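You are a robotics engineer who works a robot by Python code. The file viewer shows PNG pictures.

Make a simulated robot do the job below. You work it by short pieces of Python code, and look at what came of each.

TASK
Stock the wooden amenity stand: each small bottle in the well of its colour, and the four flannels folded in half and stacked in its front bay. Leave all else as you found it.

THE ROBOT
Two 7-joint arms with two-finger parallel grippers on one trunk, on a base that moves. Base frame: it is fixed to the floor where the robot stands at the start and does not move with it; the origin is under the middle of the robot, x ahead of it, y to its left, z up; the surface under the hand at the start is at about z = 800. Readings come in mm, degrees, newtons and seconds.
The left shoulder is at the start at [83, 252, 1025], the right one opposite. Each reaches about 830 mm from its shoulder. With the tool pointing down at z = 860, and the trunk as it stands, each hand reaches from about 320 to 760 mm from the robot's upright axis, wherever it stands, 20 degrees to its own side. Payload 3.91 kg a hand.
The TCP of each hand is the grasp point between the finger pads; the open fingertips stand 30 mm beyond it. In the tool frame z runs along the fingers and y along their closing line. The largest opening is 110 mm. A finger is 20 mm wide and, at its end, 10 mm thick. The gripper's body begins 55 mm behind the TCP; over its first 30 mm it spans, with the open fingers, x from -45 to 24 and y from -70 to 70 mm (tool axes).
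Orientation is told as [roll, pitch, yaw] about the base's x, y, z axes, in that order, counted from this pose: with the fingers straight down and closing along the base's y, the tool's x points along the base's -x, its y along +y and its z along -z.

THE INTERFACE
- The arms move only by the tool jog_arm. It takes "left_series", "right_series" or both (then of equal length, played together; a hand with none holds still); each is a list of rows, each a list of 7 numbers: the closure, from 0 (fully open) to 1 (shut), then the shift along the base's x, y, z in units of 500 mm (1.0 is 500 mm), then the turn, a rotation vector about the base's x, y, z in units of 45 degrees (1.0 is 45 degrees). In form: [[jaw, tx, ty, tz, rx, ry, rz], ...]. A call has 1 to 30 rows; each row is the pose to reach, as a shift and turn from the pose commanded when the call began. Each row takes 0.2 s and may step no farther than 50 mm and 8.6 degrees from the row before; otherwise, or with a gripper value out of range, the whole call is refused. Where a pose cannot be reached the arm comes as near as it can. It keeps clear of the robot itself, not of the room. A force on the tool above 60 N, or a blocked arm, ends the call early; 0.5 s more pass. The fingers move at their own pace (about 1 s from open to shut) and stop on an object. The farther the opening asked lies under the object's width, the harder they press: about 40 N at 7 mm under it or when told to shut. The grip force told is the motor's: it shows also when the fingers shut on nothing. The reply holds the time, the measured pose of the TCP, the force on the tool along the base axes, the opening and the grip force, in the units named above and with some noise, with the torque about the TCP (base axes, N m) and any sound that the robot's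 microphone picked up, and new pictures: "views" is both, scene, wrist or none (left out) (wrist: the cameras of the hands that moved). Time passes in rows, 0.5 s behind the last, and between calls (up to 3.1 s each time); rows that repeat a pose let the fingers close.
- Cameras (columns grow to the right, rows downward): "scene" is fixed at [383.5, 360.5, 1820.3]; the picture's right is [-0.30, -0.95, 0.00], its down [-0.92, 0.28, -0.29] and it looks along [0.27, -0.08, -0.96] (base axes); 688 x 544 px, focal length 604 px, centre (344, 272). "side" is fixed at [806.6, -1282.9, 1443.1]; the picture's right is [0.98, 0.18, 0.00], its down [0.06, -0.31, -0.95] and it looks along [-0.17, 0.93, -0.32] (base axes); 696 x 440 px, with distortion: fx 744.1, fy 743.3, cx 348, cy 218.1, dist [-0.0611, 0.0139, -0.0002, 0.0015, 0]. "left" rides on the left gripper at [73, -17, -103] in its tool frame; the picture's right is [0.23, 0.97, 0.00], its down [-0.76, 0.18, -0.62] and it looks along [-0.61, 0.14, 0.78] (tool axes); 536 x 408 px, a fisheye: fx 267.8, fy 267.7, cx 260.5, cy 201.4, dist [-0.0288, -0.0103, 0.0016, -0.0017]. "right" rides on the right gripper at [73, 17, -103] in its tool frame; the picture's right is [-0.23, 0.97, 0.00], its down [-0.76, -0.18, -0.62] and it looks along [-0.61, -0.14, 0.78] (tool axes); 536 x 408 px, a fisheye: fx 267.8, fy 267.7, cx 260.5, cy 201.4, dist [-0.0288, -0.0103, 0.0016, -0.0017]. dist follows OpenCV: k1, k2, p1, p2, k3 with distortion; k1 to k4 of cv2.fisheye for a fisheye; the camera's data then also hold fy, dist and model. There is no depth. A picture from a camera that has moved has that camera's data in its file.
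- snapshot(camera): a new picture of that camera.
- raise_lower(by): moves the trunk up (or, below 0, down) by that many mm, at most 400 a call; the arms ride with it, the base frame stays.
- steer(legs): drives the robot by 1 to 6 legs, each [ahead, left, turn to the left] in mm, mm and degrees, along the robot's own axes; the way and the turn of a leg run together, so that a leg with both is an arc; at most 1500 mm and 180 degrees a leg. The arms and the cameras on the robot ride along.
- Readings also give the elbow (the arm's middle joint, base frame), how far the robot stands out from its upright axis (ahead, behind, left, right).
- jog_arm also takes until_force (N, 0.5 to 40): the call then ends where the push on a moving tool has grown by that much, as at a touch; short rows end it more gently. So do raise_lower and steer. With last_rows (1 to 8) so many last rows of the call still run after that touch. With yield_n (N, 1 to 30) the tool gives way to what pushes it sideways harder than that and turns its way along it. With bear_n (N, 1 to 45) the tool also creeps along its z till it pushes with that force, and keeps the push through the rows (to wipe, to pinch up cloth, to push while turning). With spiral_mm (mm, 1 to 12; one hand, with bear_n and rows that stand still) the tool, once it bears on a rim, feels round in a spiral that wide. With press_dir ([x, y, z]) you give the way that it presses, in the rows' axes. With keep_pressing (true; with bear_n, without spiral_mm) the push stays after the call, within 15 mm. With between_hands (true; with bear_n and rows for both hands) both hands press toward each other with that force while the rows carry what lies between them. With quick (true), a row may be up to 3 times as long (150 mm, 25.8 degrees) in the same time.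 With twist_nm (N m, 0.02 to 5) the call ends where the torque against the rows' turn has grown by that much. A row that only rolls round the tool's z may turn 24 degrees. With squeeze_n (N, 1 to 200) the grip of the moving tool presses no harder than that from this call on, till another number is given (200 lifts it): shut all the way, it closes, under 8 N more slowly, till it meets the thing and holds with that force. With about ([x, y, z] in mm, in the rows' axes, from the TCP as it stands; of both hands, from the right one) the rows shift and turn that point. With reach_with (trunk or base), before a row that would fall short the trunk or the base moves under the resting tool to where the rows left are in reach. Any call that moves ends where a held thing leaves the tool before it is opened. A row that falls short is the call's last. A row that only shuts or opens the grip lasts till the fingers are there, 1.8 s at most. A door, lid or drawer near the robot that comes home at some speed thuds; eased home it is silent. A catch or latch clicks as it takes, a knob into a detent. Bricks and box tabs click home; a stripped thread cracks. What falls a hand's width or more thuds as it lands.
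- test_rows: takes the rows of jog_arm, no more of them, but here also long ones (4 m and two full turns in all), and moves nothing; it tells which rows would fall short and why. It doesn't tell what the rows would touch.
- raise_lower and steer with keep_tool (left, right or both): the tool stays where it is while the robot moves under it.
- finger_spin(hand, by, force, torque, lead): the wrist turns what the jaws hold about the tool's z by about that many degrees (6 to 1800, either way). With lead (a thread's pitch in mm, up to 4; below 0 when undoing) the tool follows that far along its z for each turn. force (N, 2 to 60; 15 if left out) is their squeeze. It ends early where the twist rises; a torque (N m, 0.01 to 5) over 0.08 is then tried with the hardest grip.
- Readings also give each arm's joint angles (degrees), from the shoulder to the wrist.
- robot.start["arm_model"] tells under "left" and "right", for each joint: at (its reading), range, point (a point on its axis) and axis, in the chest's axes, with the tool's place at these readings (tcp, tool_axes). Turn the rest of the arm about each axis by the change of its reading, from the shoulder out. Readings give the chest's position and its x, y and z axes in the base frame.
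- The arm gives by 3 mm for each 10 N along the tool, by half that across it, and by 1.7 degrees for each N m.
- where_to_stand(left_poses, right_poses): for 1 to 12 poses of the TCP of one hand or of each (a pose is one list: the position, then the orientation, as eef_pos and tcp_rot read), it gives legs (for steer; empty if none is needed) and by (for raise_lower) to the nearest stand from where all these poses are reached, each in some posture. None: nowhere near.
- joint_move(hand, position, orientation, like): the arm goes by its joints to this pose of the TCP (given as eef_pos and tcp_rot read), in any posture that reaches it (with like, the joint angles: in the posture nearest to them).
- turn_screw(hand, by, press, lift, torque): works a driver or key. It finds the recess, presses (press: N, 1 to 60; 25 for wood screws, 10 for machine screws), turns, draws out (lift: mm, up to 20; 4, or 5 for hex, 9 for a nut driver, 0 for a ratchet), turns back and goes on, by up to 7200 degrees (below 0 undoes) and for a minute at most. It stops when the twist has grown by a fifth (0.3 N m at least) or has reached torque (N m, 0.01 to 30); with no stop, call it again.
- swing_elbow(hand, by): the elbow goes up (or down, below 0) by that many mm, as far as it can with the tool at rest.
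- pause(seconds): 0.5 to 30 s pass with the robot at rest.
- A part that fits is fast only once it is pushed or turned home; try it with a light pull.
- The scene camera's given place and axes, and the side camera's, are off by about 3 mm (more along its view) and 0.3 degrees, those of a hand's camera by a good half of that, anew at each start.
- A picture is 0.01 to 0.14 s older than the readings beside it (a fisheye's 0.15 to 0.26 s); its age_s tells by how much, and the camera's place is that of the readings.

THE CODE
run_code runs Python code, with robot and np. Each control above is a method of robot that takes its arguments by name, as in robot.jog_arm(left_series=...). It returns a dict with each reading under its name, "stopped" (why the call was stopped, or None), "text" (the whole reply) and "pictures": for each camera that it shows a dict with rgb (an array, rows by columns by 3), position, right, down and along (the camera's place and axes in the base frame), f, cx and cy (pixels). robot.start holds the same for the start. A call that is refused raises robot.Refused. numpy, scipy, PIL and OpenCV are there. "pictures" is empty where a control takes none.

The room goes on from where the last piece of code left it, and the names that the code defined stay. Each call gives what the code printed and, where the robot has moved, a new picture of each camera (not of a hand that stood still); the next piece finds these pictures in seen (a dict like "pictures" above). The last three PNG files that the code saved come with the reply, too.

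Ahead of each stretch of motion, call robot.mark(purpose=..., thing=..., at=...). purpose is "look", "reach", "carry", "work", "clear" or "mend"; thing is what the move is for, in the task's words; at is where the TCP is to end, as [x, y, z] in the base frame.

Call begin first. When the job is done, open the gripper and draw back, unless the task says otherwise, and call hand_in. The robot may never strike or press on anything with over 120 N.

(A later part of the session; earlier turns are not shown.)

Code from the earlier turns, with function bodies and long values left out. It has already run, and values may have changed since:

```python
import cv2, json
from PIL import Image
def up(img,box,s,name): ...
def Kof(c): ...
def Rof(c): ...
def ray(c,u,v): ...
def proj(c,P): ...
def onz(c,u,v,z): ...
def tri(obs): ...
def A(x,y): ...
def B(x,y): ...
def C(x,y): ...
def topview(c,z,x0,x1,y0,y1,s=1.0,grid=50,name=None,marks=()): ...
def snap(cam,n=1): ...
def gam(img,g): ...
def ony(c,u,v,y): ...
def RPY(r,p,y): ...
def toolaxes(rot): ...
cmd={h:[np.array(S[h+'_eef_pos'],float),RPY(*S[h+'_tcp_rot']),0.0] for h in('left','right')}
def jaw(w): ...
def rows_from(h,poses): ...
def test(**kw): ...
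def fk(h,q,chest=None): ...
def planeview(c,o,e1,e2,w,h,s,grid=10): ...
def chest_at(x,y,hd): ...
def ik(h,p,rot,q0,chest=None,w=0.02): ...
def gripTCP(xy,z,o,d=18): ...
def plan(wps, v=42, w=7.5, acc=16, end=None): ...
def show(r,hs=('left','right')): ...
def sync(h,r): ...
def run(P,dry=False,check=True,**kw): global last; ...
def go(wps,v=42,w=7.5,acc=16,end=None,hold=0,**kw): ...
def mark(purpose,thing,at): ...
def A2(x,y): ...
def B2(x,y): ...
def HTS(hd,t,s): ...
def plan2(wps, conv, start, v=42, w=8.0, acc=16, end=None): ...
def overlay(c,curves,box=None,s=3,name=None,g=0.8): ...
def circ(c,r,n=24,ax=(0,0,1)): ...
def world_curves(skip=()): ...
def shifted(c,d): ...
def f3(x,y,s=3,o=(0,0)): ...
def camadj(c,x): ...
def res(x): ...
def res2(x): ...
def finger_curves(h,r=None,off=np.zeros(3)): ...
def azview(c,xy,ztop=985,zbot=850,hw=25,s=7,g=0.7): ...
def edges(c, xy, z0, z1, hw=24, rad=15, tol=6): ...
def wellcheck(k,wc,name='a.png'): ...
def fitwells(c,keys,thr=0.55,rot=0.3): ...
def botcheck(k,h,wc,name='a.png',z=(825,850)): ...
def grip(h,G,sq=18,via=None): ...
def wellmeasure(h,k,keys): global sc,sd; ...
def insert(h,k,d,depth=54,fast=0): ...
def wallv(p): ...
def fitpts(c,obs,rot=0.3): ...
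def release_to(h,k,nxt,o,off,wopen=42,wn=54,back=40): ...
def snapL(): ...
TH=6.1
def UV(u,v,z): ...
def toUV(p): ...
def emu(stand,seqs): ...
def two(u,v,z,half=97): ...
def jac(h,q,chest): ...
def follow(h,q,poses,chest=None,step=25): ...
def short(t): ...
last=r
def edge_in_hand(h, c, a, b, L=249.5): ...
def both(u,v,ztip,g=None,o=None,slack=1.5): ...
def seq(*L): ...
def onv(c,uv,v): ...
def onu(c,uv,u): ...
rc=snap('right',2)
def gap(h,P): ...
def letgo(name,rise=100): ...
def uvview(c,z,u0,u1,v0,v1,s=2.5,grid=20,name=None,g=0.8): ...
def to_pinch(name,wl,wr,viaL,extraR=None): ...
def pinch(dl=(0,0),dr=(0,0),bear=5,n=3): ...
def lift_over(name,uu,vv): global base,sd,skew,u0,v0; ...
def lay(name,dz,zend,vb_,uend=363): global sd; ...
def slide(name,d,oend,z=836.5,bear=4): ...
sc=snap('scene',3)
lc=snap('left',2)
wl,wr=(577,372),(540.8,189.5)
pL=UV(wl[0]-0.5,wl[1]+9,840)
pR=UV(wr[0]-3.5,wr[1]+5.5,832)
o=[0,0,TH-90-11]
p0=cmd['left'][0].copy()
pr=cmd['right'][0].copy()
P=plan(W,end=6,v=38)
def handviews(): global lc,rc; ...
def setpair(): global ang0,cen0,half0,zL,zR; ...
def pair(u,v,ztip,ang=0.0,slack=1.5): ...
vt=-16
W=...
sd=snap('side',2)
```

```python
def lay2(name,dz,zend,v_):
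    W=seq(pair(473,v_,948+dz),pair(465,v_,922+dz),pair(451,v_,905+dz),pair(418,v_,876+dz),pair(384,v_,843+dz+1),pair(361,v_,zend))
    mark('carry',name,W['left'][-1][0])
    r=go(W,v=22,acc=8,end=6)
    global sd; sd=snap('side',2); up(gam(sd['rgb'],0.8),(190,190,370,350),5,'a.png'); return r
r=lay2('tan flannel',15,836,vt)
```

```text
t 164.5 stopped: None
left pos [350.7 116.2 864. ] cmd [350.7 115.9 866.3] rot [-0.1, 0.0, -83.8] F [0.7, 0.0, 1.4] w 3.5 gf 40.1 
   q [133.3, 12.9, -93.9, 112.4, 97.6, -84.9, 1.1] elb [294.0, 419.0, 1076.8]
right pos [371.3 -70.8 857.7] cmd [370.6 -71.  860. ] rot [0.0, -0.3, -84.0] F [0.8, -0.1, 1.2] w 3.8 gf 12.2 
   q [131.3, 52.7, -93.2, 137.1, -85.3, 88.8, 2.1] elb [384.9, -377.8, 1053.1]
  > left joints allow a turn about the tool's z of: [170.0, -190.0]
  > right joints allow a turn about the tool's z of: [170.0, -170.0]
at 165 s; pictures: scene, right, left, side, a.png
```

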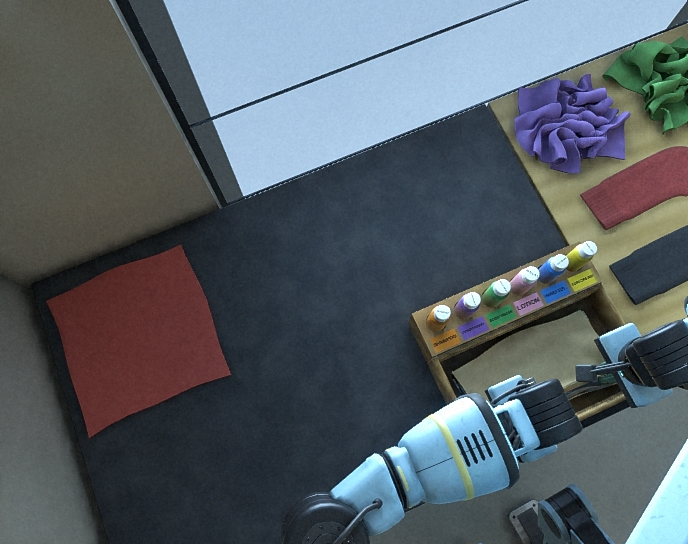

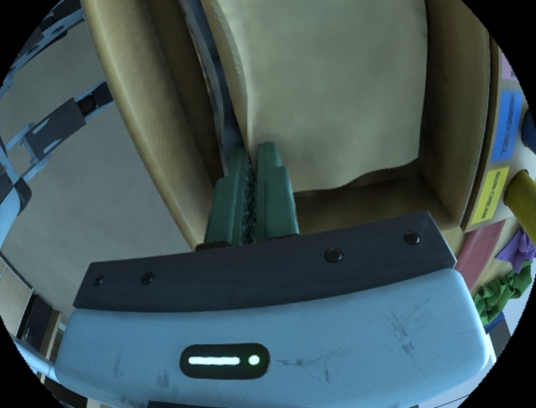

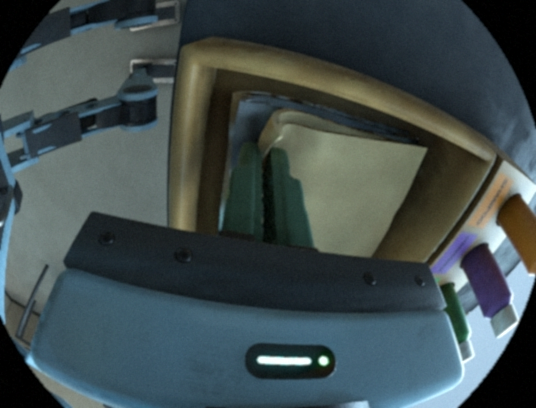

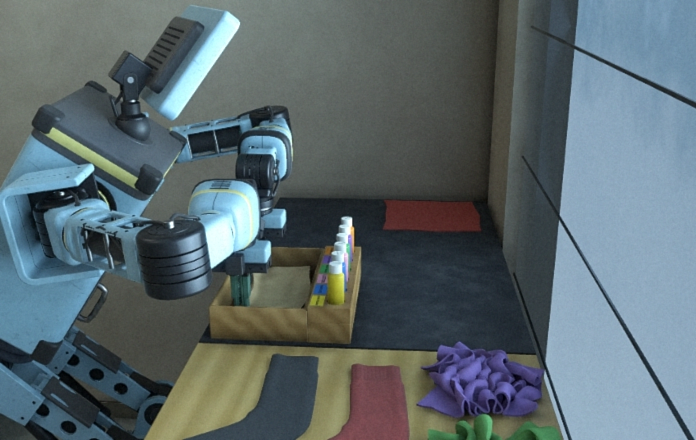

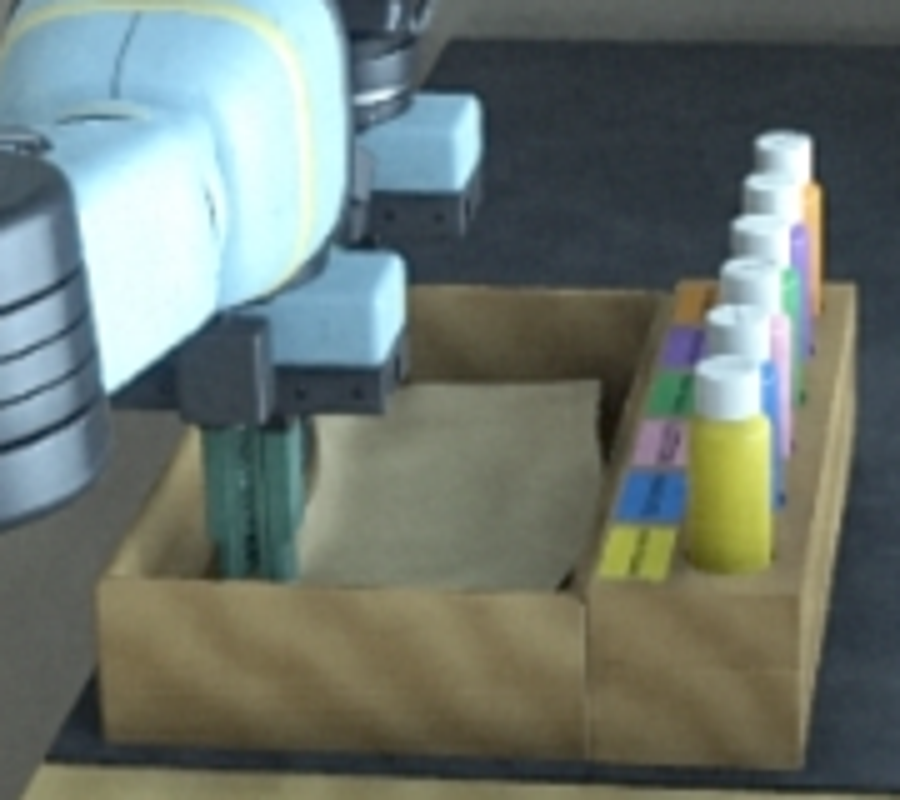

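```python
r=letgo('tan flannel',74)
for h in cmd: sync(h,r)
rpt=UV(639.5,481,837.5); oR=[0,-15,51]
P=plan({'left':[(UV(395,200,950),[0,0,-55],jaw(28)),(UV(520,370,930),[0,-7,5],jaw(32)),(rpt+UV(-14,-14,30),[0,-14,45],None),(rpt+[0,0,5],oR,None)]},end=7,w=8.2)
pe=rpt+UV(-262,-262,5)
print('wall gap',gap('left',P),len(P['left']))
print(robot.test_rows(left_series=rows_from('left',P['left']+[(rpt,RPY(*oR),1.0),(pe,RPY(0,-5,51),1.0)]))['text'], gap('left',{'left':P['left'][-1:]+[((rpt+pe)/2,RPY(0,-10,51),1.0)]*2+[(pe,RPY(0,-5,51),1.0)]}))
mark('reach','red flannel',rpt)
r=run(P)
sc=snap('scene',2); uvview(sc,828,300,580,-200,160,3,name='a.png')
```

```text
t 166.8 stopped: None
left pos [351.  115.9 937.9] cmd [350.7 115.9 940.3] rot [-0.1, -0.1, -83.9] F [0.0, -0.1, 0.1] w 24.3 gf 0.1 
   q [140.4, 13.1, -87.8, 109.6, 106.8, -90.1, -1.0] elb [285.1, 417.8, 1118.1]
right pos [372.2 -70.9 931.6] cmd [370.6 -71.  934. ] rot [0.0, -0.2, -83.9] F [0.4, -0.2, -0.2] w 24.6 gf 0.1 
   q [139.8, 52.0, -86.4, 134.1, -72.2, 94.7, 0.9] elb [381.0, -377.0, 1088.0]
  > left joints allow a turn about the tool's z of: [170.0, -190.0]
  > right joints allow a turn about the tool's z of: [180.0, -170.0]
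wall gap 92 21
every row is in reach 101
t 171.5 stopped: None
left pos [585.3 546.4 842.4] cmd [584.8 546.2 842.5] rot [-0.1, -15.0, 51.0] F [0.2, -0.1, 0.1] w 30.4 gf 0.0 
   q [128.7, 30.4, -100.9, 50.3, 85.8, -77.6, 58.1] elb [246.0, 508.0, 1044.0]
  > left joints allow a turn about the tool's z of: [230.0, -110.0]
at 171 s; pictures: scene, right, left, side, a.png
```

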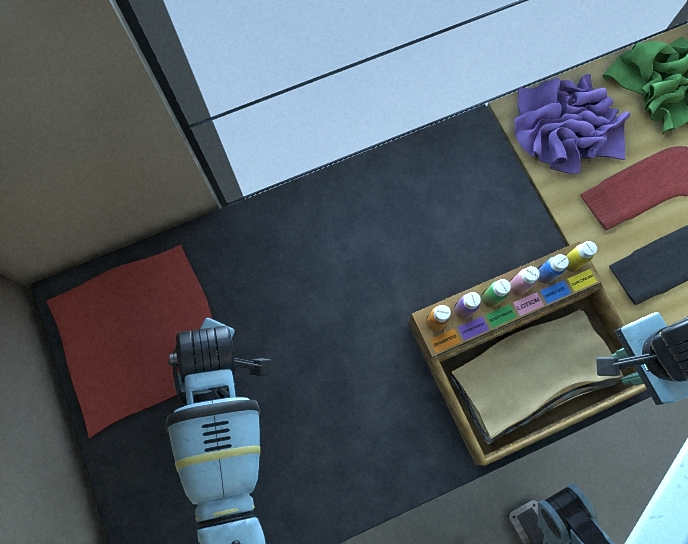

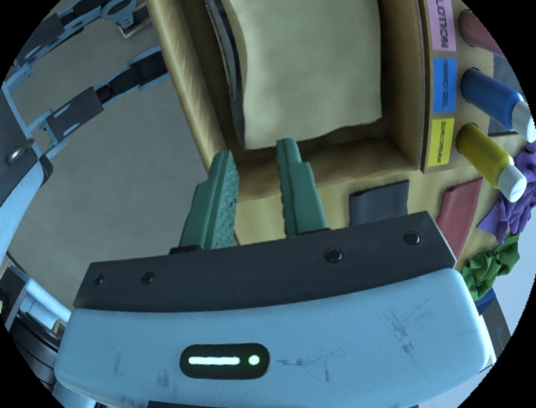

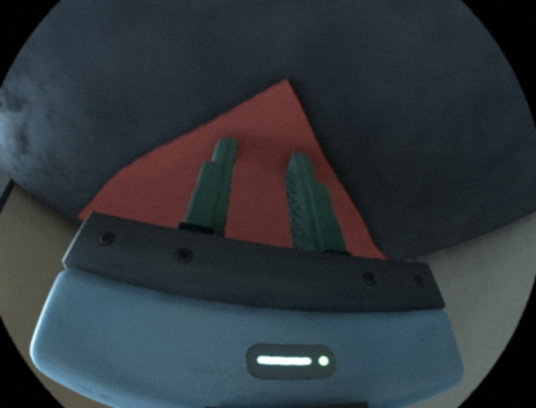

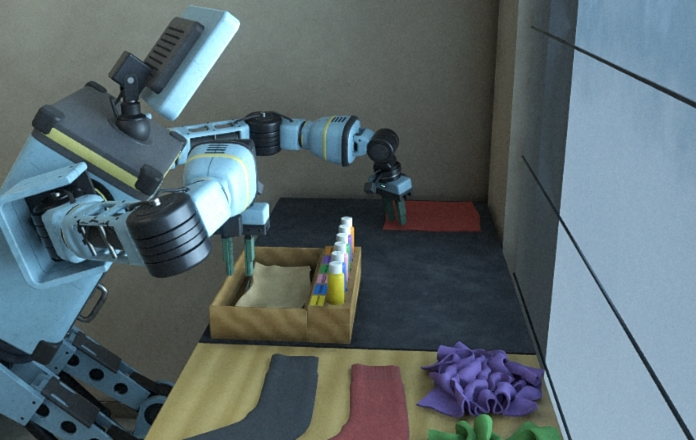

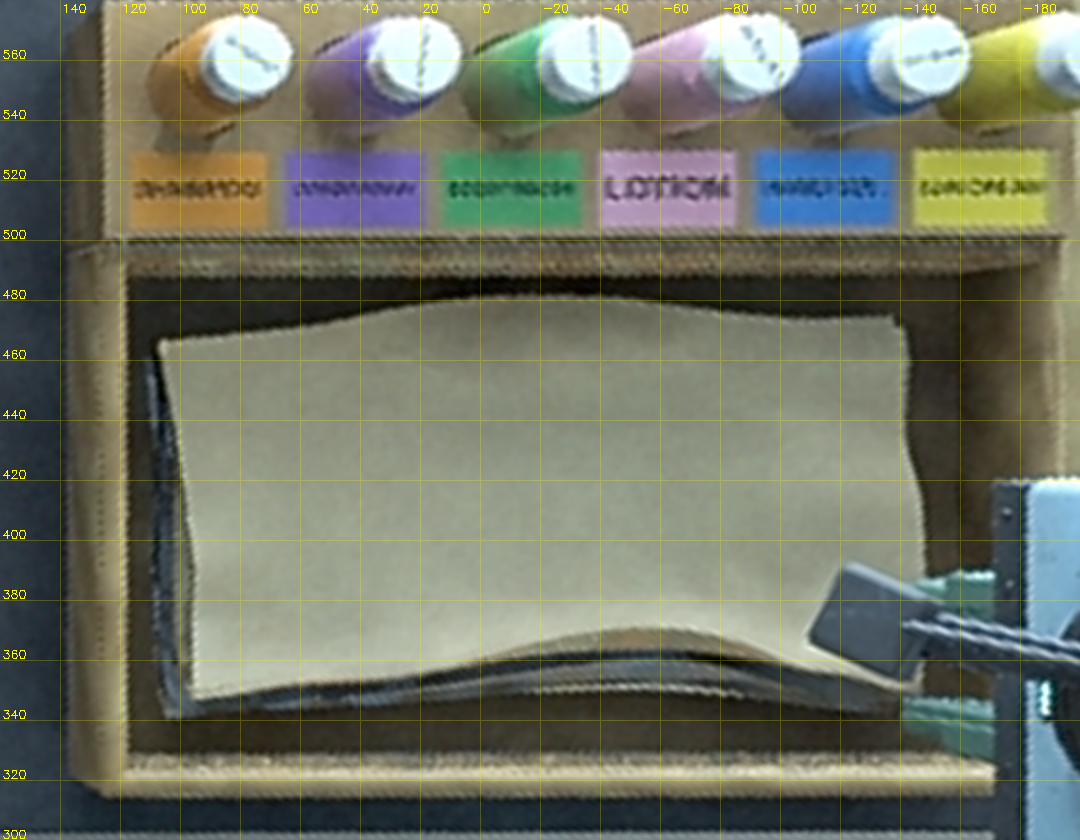

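```python
p=cmd['left'][0]+[0,0,-3]; ro=cmd['left'][1]
mark('reach','red flannel',rpt)
r=run({'left':[(p,ro,cmd['left'][2])]*3+[(p,ro,1.0)]*2},check=False,bear_n=5,press_dir=[0,0,-1],squeeze_n=40)
assert 2<r['left_gripper_width']<7
p0=cmd['left'][0].copy(); pe=p0+UV(-262,-262,5)
mark('carry','red flannel',pe)
r=go({'left':[(p0+UV(-12,-12,9),None,None),(p0+UV(-240,-240,9),[0,-6,51],None),(pe,[0,-5,51],None)]},v=30,acc=9,end=7)
sc=snap('scene',3); uvview(sc,805,300,660,120,480,2.8,name='a.png')
```

```text
t 177.4 stopped: None
left pos [584.8 546.4 837.3] cmd [584.8 546.4 837.3] rot [0.0, -15.3, 50.9] F [-0.3, 0.1, 5.2] w 1.0 gf 2.1 
   q [128.1, 30.4, -100.7, 50.6, 85.1, -77.1, 58.5] elb [246.0, 508.0, 1040.9]
  > left joints allow a turn about the tool's z of: [230.0, -110.0]
Traceback (most recent call last):
  File "code62", line 5, in <module>
    assert 2<r['left_gripper_width']<7
           ^^^^^^^^^^^^^^^^^^^^^^^^^^^
AssertionError
at 177 s; pictures: scene, left, side
```

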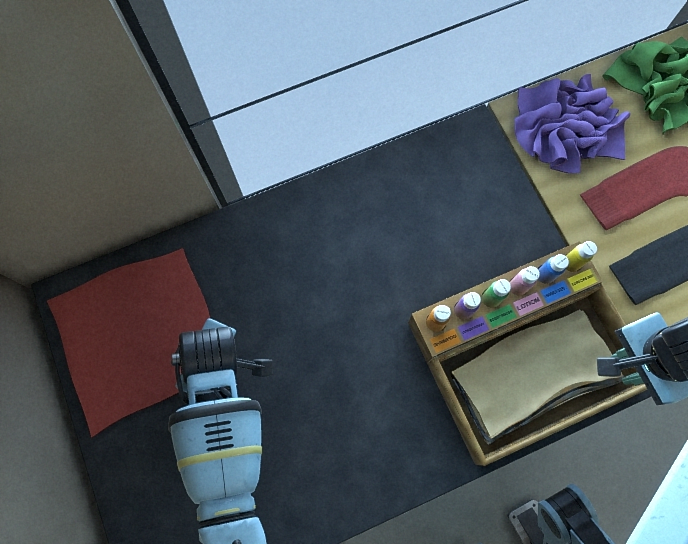

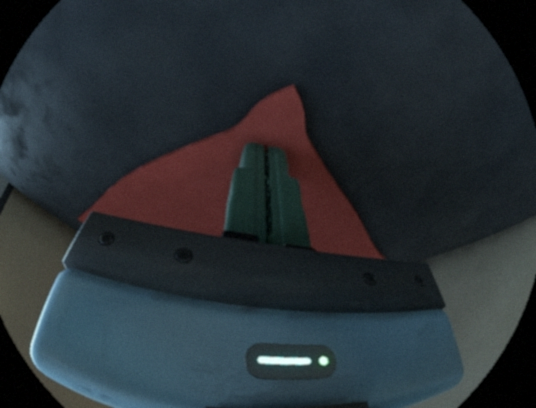

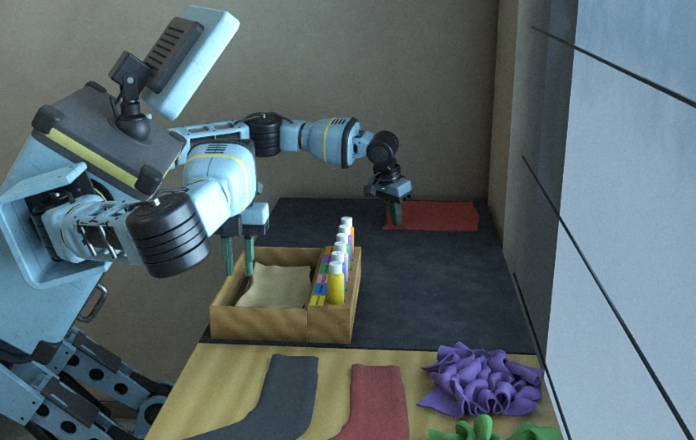

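```python
lc=snap('left',4); up(gam(lc['rgb'],0.55),(190,70,350,250),6,'a.png')
sd=snap('side',4); up(gam(sd['rgb'],0.7),(370,190,440,245),14,'b.png')
print(robot.snapshot(camera='left')['text'][:600])
```

```text
taken
at 177 s; pictures: a.png, b.png
```

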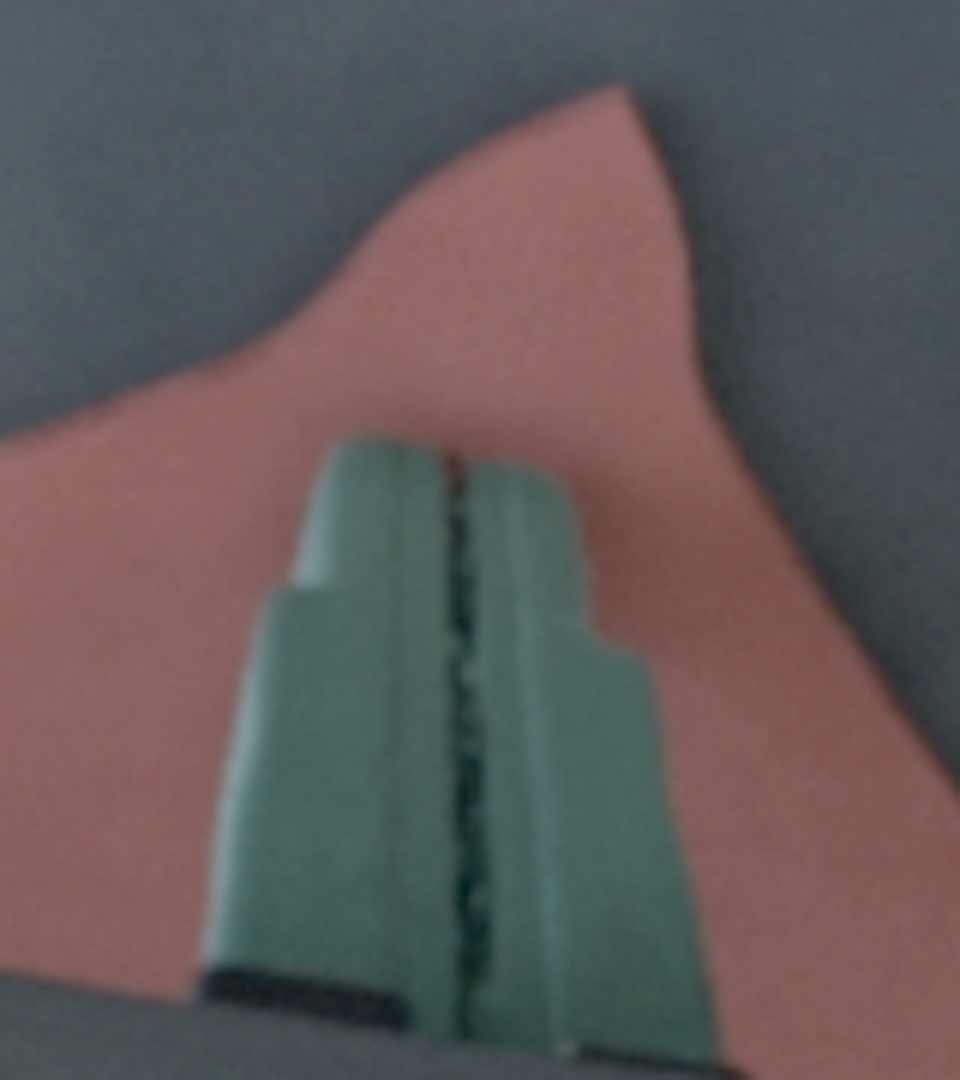

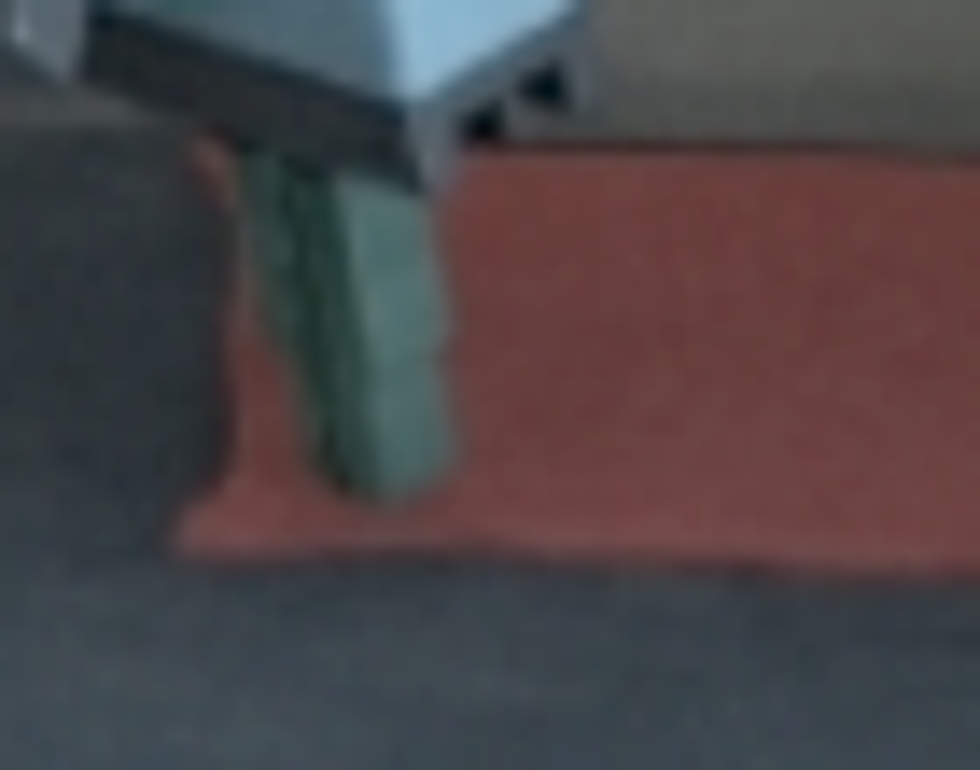

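```python
p0=cmd['left'][0].copy(); pe=p0+UV(-262,-264,-2)
P=plan({'left':[(pe,[0,-10,51],None)]},v=18,acc=6)
P={'left':[tuple(cmd['left'])]*2+P['left']}
print(len(P['left']),gap('left',P))
mark('carry','red flannel',pe)
r=run(P,bear_n=9,press_dir=[0,0,-1])
sc=snap('scene',3); uvview(sc,805,300,660,120,480,2.8,name='a.png')
```

```text
26 102
t 183.0 stopped: None
left pos [354.5 257.9 835.2] cmd [354.5 257.9 835.2] rot [-0.3, -10.5, 51.5] F [5.5, 6.2, 9.8] w 0.6 gf 0.5 
   q [127.7, 33.9, -94.5, 124.7, 82.4, -92.6, 128.3] elb [233.1, 522.9, 1042.0]
  > left joints allow a turn about the tool's z of: [300.0, -40.0]
at 183 s; pictures: scene, left, side, a.png
```

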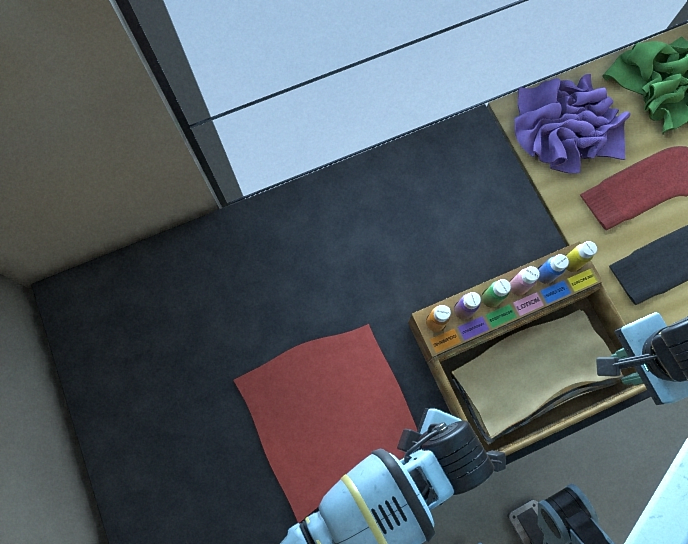

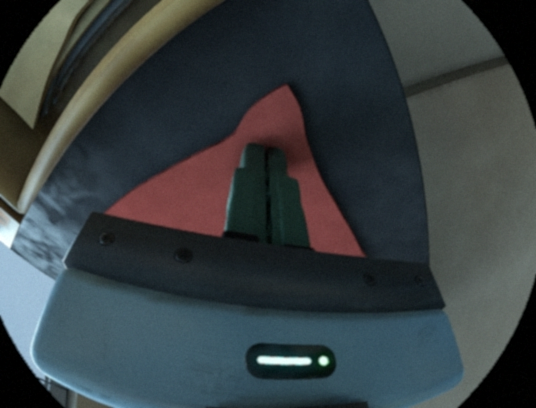

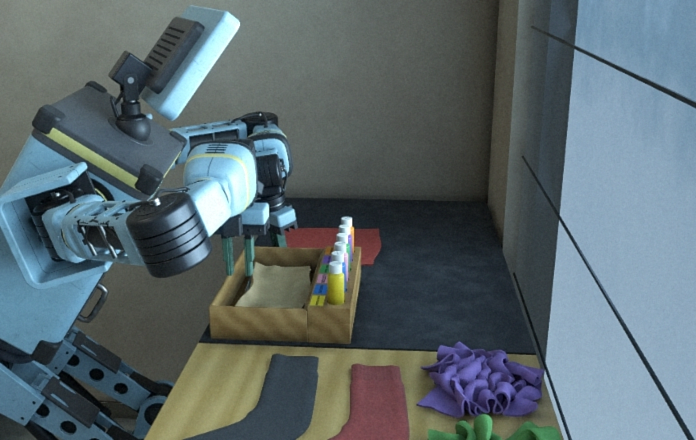

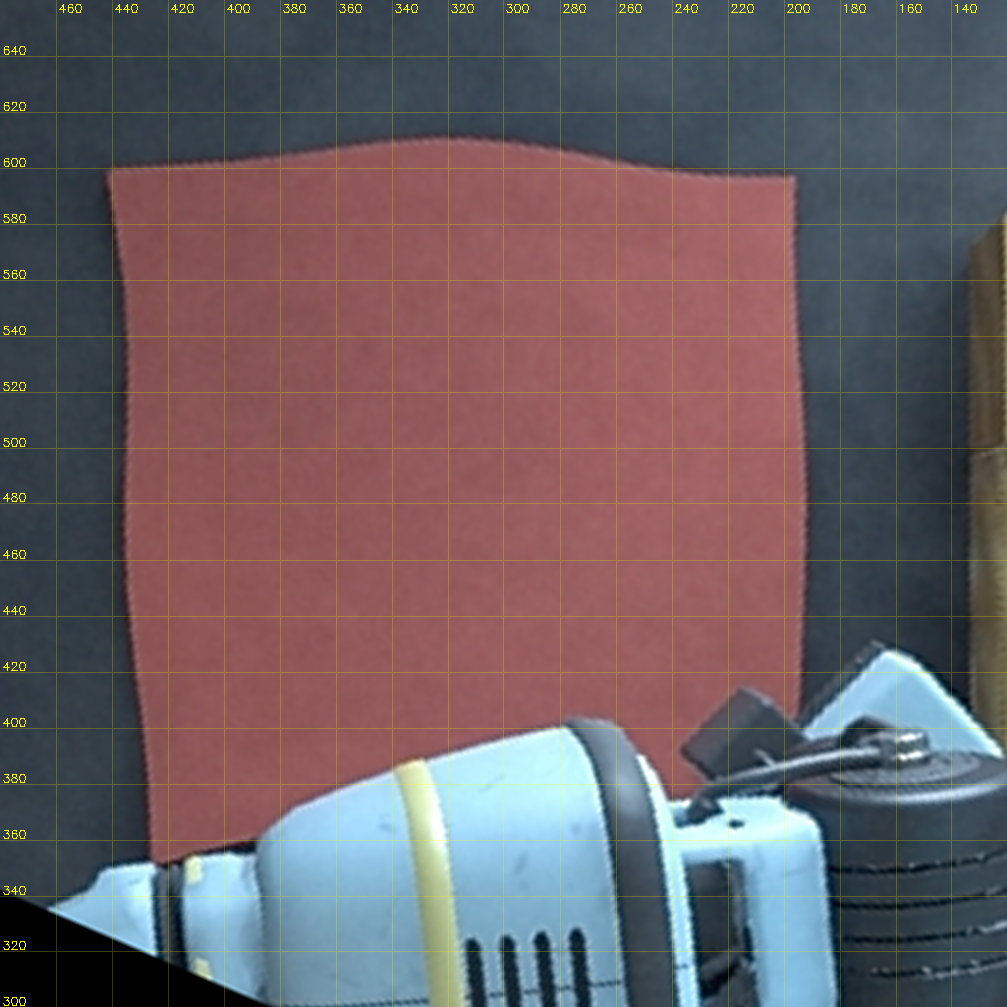

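```python
wl,wr=(477,407),(473.5,219)
pL=UV(wl[0]-0.5,wl[1]+9,840); pR=UV(wr[0]-3.5,wr[1]+5.5,832); o=[0,0,TH-90-1]
p0=cmd['left'][0].copy(); pr=cmd['right'][0].copy()
W={'left':[(p0+UV(3,3,20),[0,-9,47],None),(UV(430,330,885),[0,-4,-5],jaw(25)),(UV(466,403,880),[0,0,-58],jaw(40)),(pL+[0,0,16],[0,0,-82],None),(pL,o,None)],
   'right':[(pr+UV(0,1,0),None,None),(UV(385,-20,937),None,jaw(40)),(UV(440,165,918),o,None),(pR+UV(-2,-3,25),o,None),(pR,o,None)]}
P=plan(W,end=6,v=38,w=8.2); print('wall gap',gap('left',P),len(P['left']))
mark('reach','red flannel',pL+[0,0,-4]); r=run(P)
handviews()
```

```text
wall gap 60 22
t 188.1 stopped: None
left pos [427.2 462.7 836.7] cmd [429.6 464.3 840. ] rot [0.2, 0.7, -85.1] F [0.1, -0.2, 0.2] w 40.0 gf 0.1 
   q [124.6, 52.8, -90.3, 97.2, 89.5, -90.2, -54.7] elb [147.1, 589.9, 1027.0]
right pos [442.3 273.2 831.9] cmd [443.5 273.2 832. ] rot [0.0, -0.2, -84.9] F [0.0, 0.2, 0.1] w 39.7 gf 0.1 
   q [128.0, -9.9, -96.3, 64.4, -83.8, 85.5, -7.2] elb [401.0, -31.0, 1042.9]
  > left joints allow a turn about the tool's z of: [110.0, -220.0]
  > right joints allow a turn about the tool's z of: [180.0, -160.0]
at 188 s; pictures: scene, right, left, side, a.png
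```

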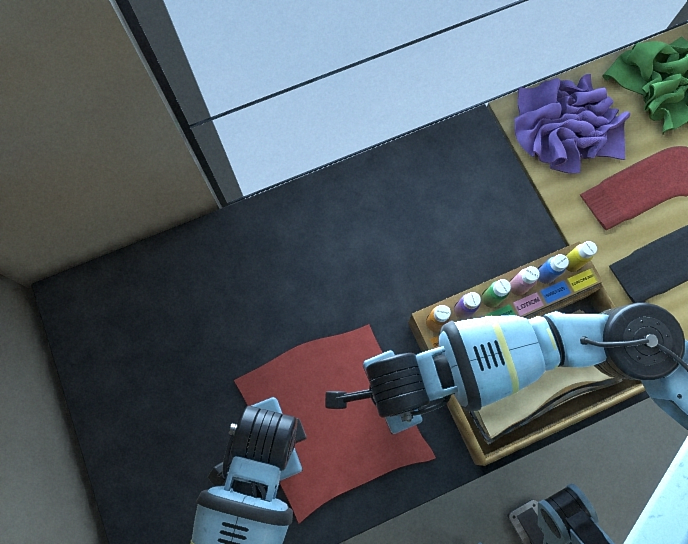

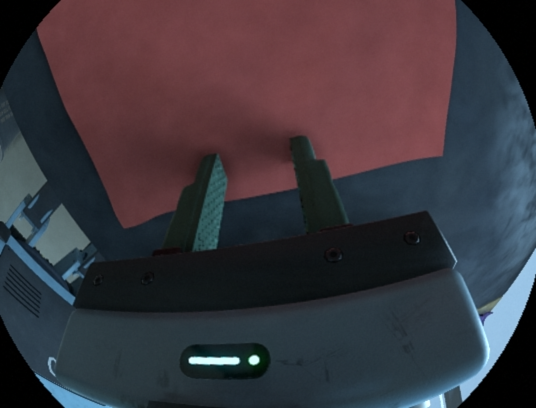

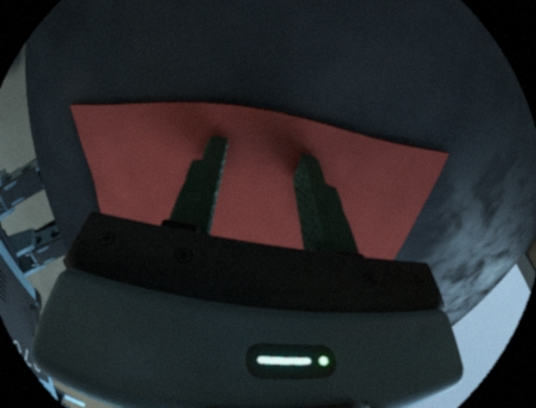

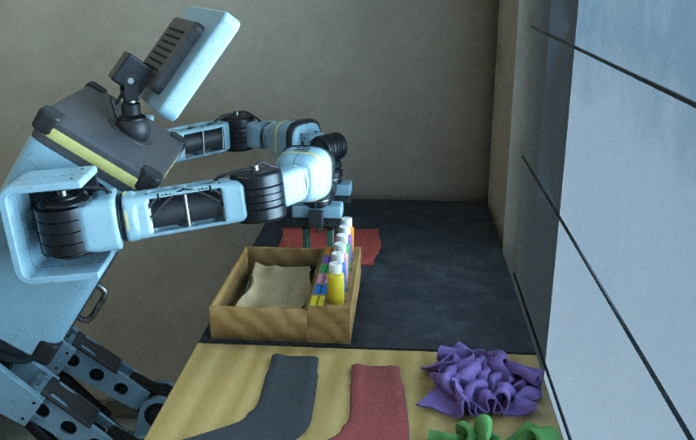

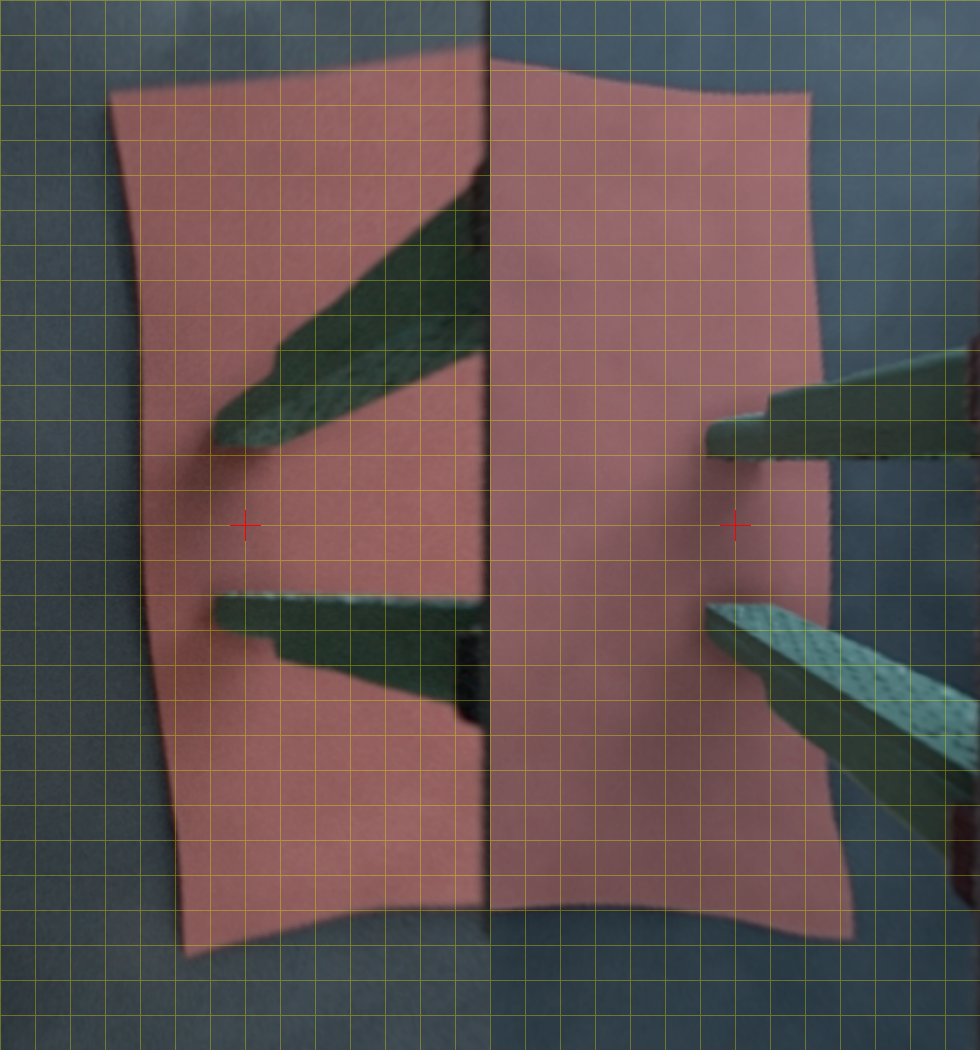

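```python
for h in cmd: sync(h,last)
cmd['left'][0]=cmd['left'][0]
mark('reach','red flannel',cmd['left'][0]+[0,0,-1])
P={}
for h,d,dz in(('left',1.5,0.5),('right',3.5,0)):
    p=cmd[h][0]+UV(d,0,dz); ro=RPY(0,0,-85); P[h]=[(p,ro,cmd[h][2])]*4+[(p,ro,1.0)]*2
r=run(P,check=False,bear_n=5,squeeze_n=40)
assert all(2<r[h+'_gripper_width']<7 for h in P)
setpair()
vt=-16.5
W=seq(pair(cen0[0],cen0[1],895,ang0),pair(cen0[0],cen0[1]-10,985,ang0/2),pair(473,170,1000,0),pair(473,80,1000),pair(474,vt,995))
mark('work','red flannel',W['left'][-1][0])
r=go(W,v=36,acc=11,end=7)
sd=snap('side',2); up(gam(sd['rgb'],0.8),(200,170,380,350),5,'a.png')
print(toUV(last['left_eef_pos']),toUV(last['right_eef_pos']))
```

```text
t 194.2 stopped: None
left pos [429.1 462.5 835.4] cmd [429.1 462.5 835.4] rot [0.0, 0.2, -85.3] F [-0.3, 1.0, 5.5] w 3.8 gf 11.7 
   q [124.1, 52.4, -89.8, 96.2, 89.7, -90.2, -55.5] elb [149.0, 589.0, 1024.9]
right pos [445.5 273.4 828.6] cmd [445.5 273.4 828.6] rot [0.2, 0.2, -84.8] F [0.2, 0.2, 4.2] w 3.8 gf 13.6 
   q [127.6, -9.8, -96.3, 64.0, -84.2, 85.0, -7.9] elb [401.0, -32.1, 1041.0]
  > left joints allow a turn about the tool's z of: [110.0, -220.0]
  > right joints allow a turn about the tool's z of: [180.0, -160.0]
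centre [473.9 319.4] half 94.90491293921512 angle -1.1433342310459398
Traceback (most recent call last):
  File "code66", line 14, in <module>
    r=go(W,v=36,acc=11,end=7)
  File "code9", line 50, in go
    return run(P,**kw)
  File "code9", line 40, in run
    if 'every row is in reach' not in t: raise RuntimeError(t)
                                         ^^^^^^^^^^^^^^^^^^^^^
RuntimeError: right hand would fall short: row 6, 7 (row 6: the arm would meet the robot's body; short by 34.0 mm and 0.0 degrees; another posture of the arm reaches the last pose; with reach_with the robot looks for a place from which the rows are in reach)
at 194 s; pictures: scene, right, left, side
```

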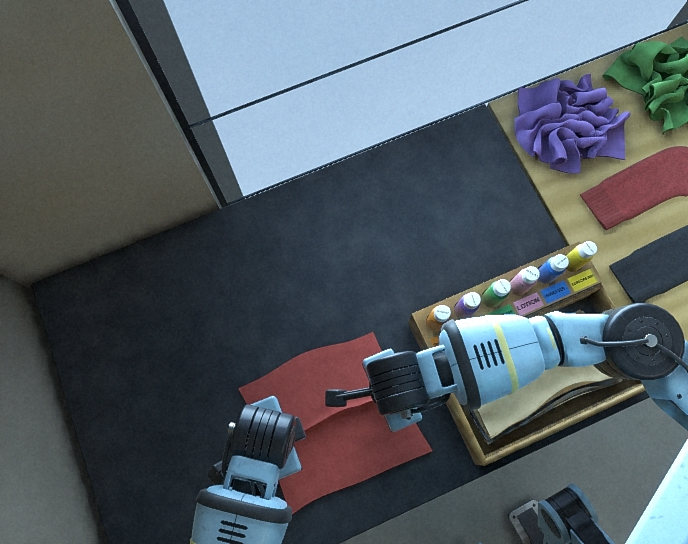

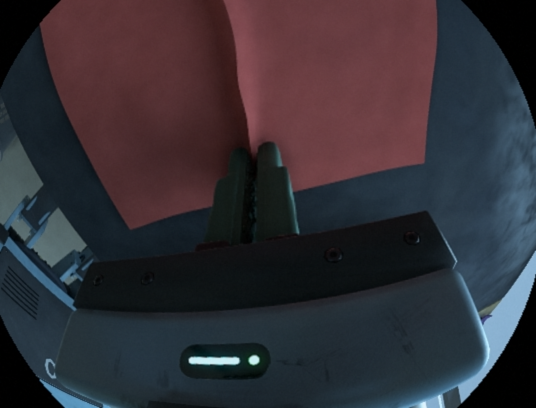

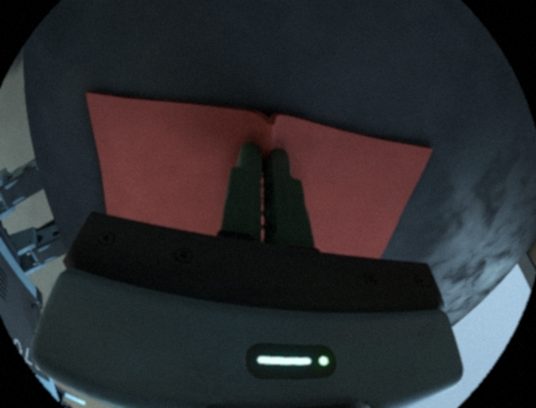

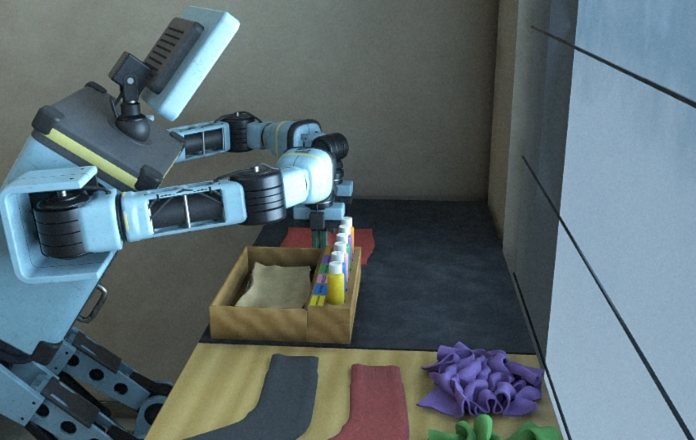

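```python
W=seq(pair(cen0[0],cen0[1]-12,895,ang0),pair(cen0[0],cen0[1]-42,982,ang0/2),pair(473,160,1000,0),pair(473,80,1000),pair(474,vt,995))
mark('work','red flannel',W['left'][-1][0])
r=go(W,v=36,acc=11,end=7)
sd=snap('side',2); up(gam(sd['rgb'],0.8),(200,170,380,350),5,'a.png')
print(toUV(last['left_eef_pos']),toUV(last['right_eef_pos']))
```

```text
t 198.3 stopped: None
left pos [ 462.4  127.8 1022.9] cmd [ 463.1  127.6 1025.3] rot [0.1, -0.1, -83.7] F [0.0, 0.0, -0.1] w 3.8 gf 11.5 
   q [145.6, 5.8, -86.0, 77.4, 109.5, -100.1, -23.5] elb [288.0, 375.1, 1148.0]
right pos [ 483.3  -59.5 1016.5] cmd [ 483.1  -59.7 1019. ] rot [-0.2, -0.1, -83.9] F [-0.2, 0.0, 0.0] w 3.8 gf 13.7 
   q [145.5, 44.5, -85.6, 105.0, -69.7, 104.4, -18.5] elb [392.8, -341.1, 1121.0]
  > left joints allow a turn about the tool's z of: [150.0, -210.0]
  > right joints allow a turn about the tool's z of: [200.0, -150.0]
[473.4  77.9] [ 474.2 -110.5]
at 199 s; pictures: scene, right, left, side, a.png
```

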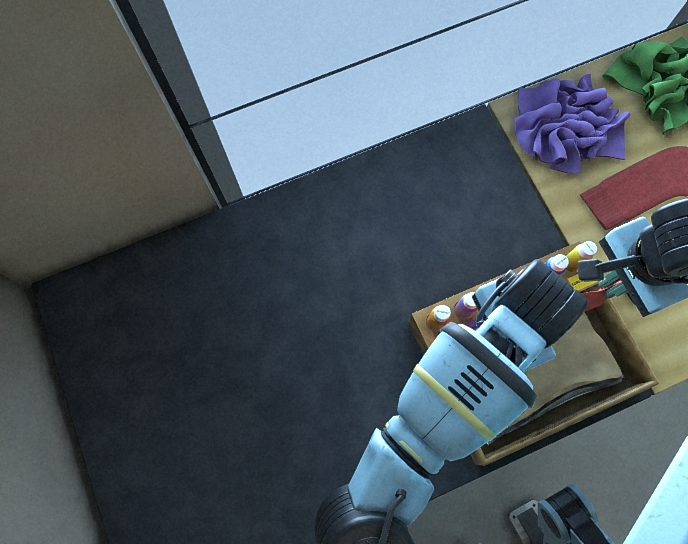

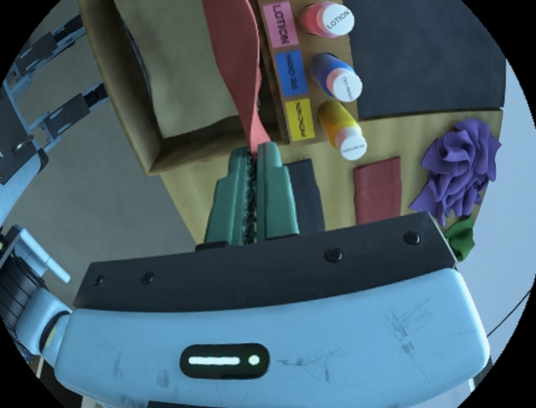

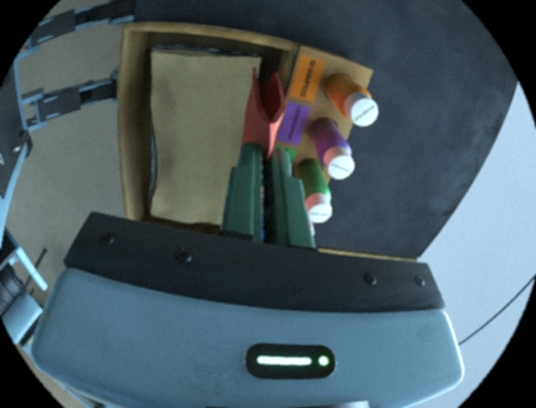

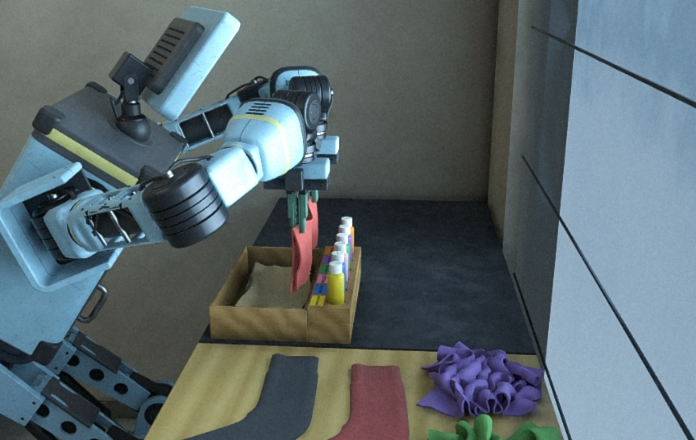

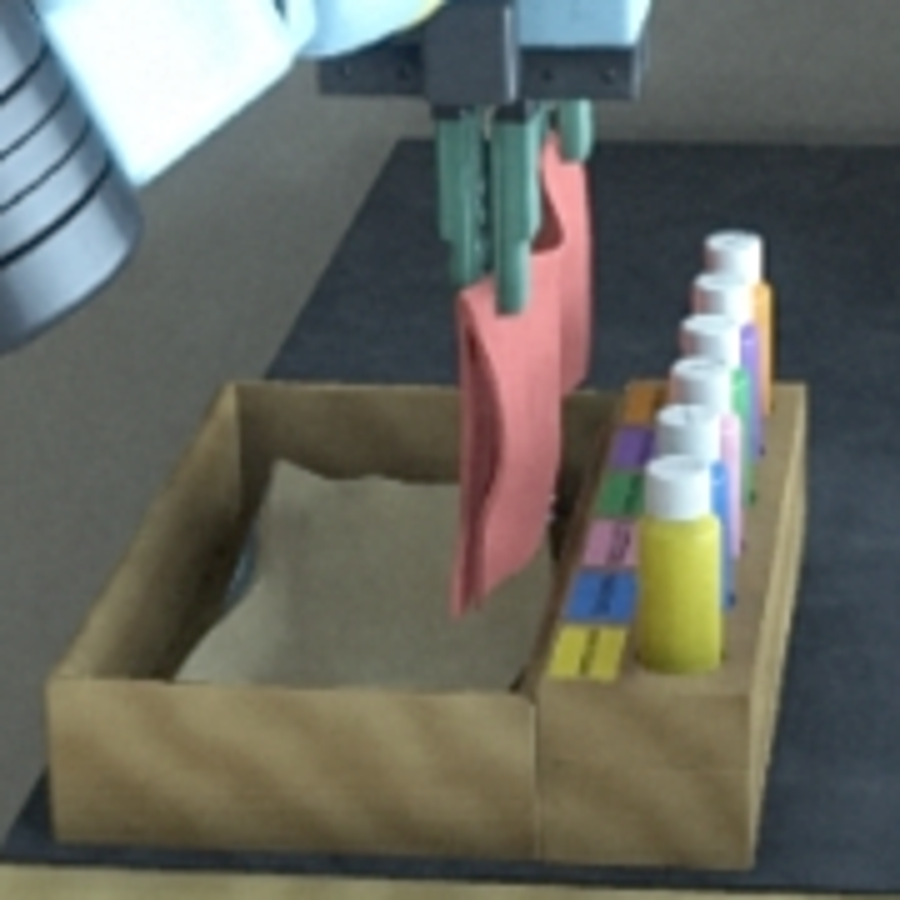

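```python
half0+=2.7
W=seq(pair(473,vt,948+22),pair(465,vt,922+22),pair(451,vt,905+22),pair(418,vt,876+22),pair(383,vt,843+22),pair(359,vt,843.5))
mark('carry','red flannel',W['left'][-1][0])
r=go(W,v=22,acc=8,end=6)
sd=snap('side',2); up(gam(sd['rgb'],0.8),(190,190,370,350),5,'a.png')
```

```text
t 201.9 stopped: None
left pos [347.9 118.4 871.3] cmd [348.4 118.  873.8] rot [0.1, -0.1, -83.7] F [0.7, -0.4, 1.1] w 3.8 gf 12.3 
   q [134.9, 13.4, -93.6, 113.2, 98.9, -84.9, 1.4] elb [292.0, 421.0, 1084.0]
right pos [369.2 -74.5 865.2] cmd [369.  -74.6 867.5] rot [-0.2, 0.0, -83.9] F [0.6, 0.6, 0.5] w 3.8 gf 13.2 
   q [133.2, 53.6, -92.9, 137.6, -83.2, 89.0, 1.7] elb [381.9, -382.9, 1057.0]
  > left joints allow a turn about the tool's z of: [170.0, -190.0]
  > right joints allow a turn about the tool's z of: [170.0, -170.0]
at 202 s; pictures: scene, right, left, side, a.png
```

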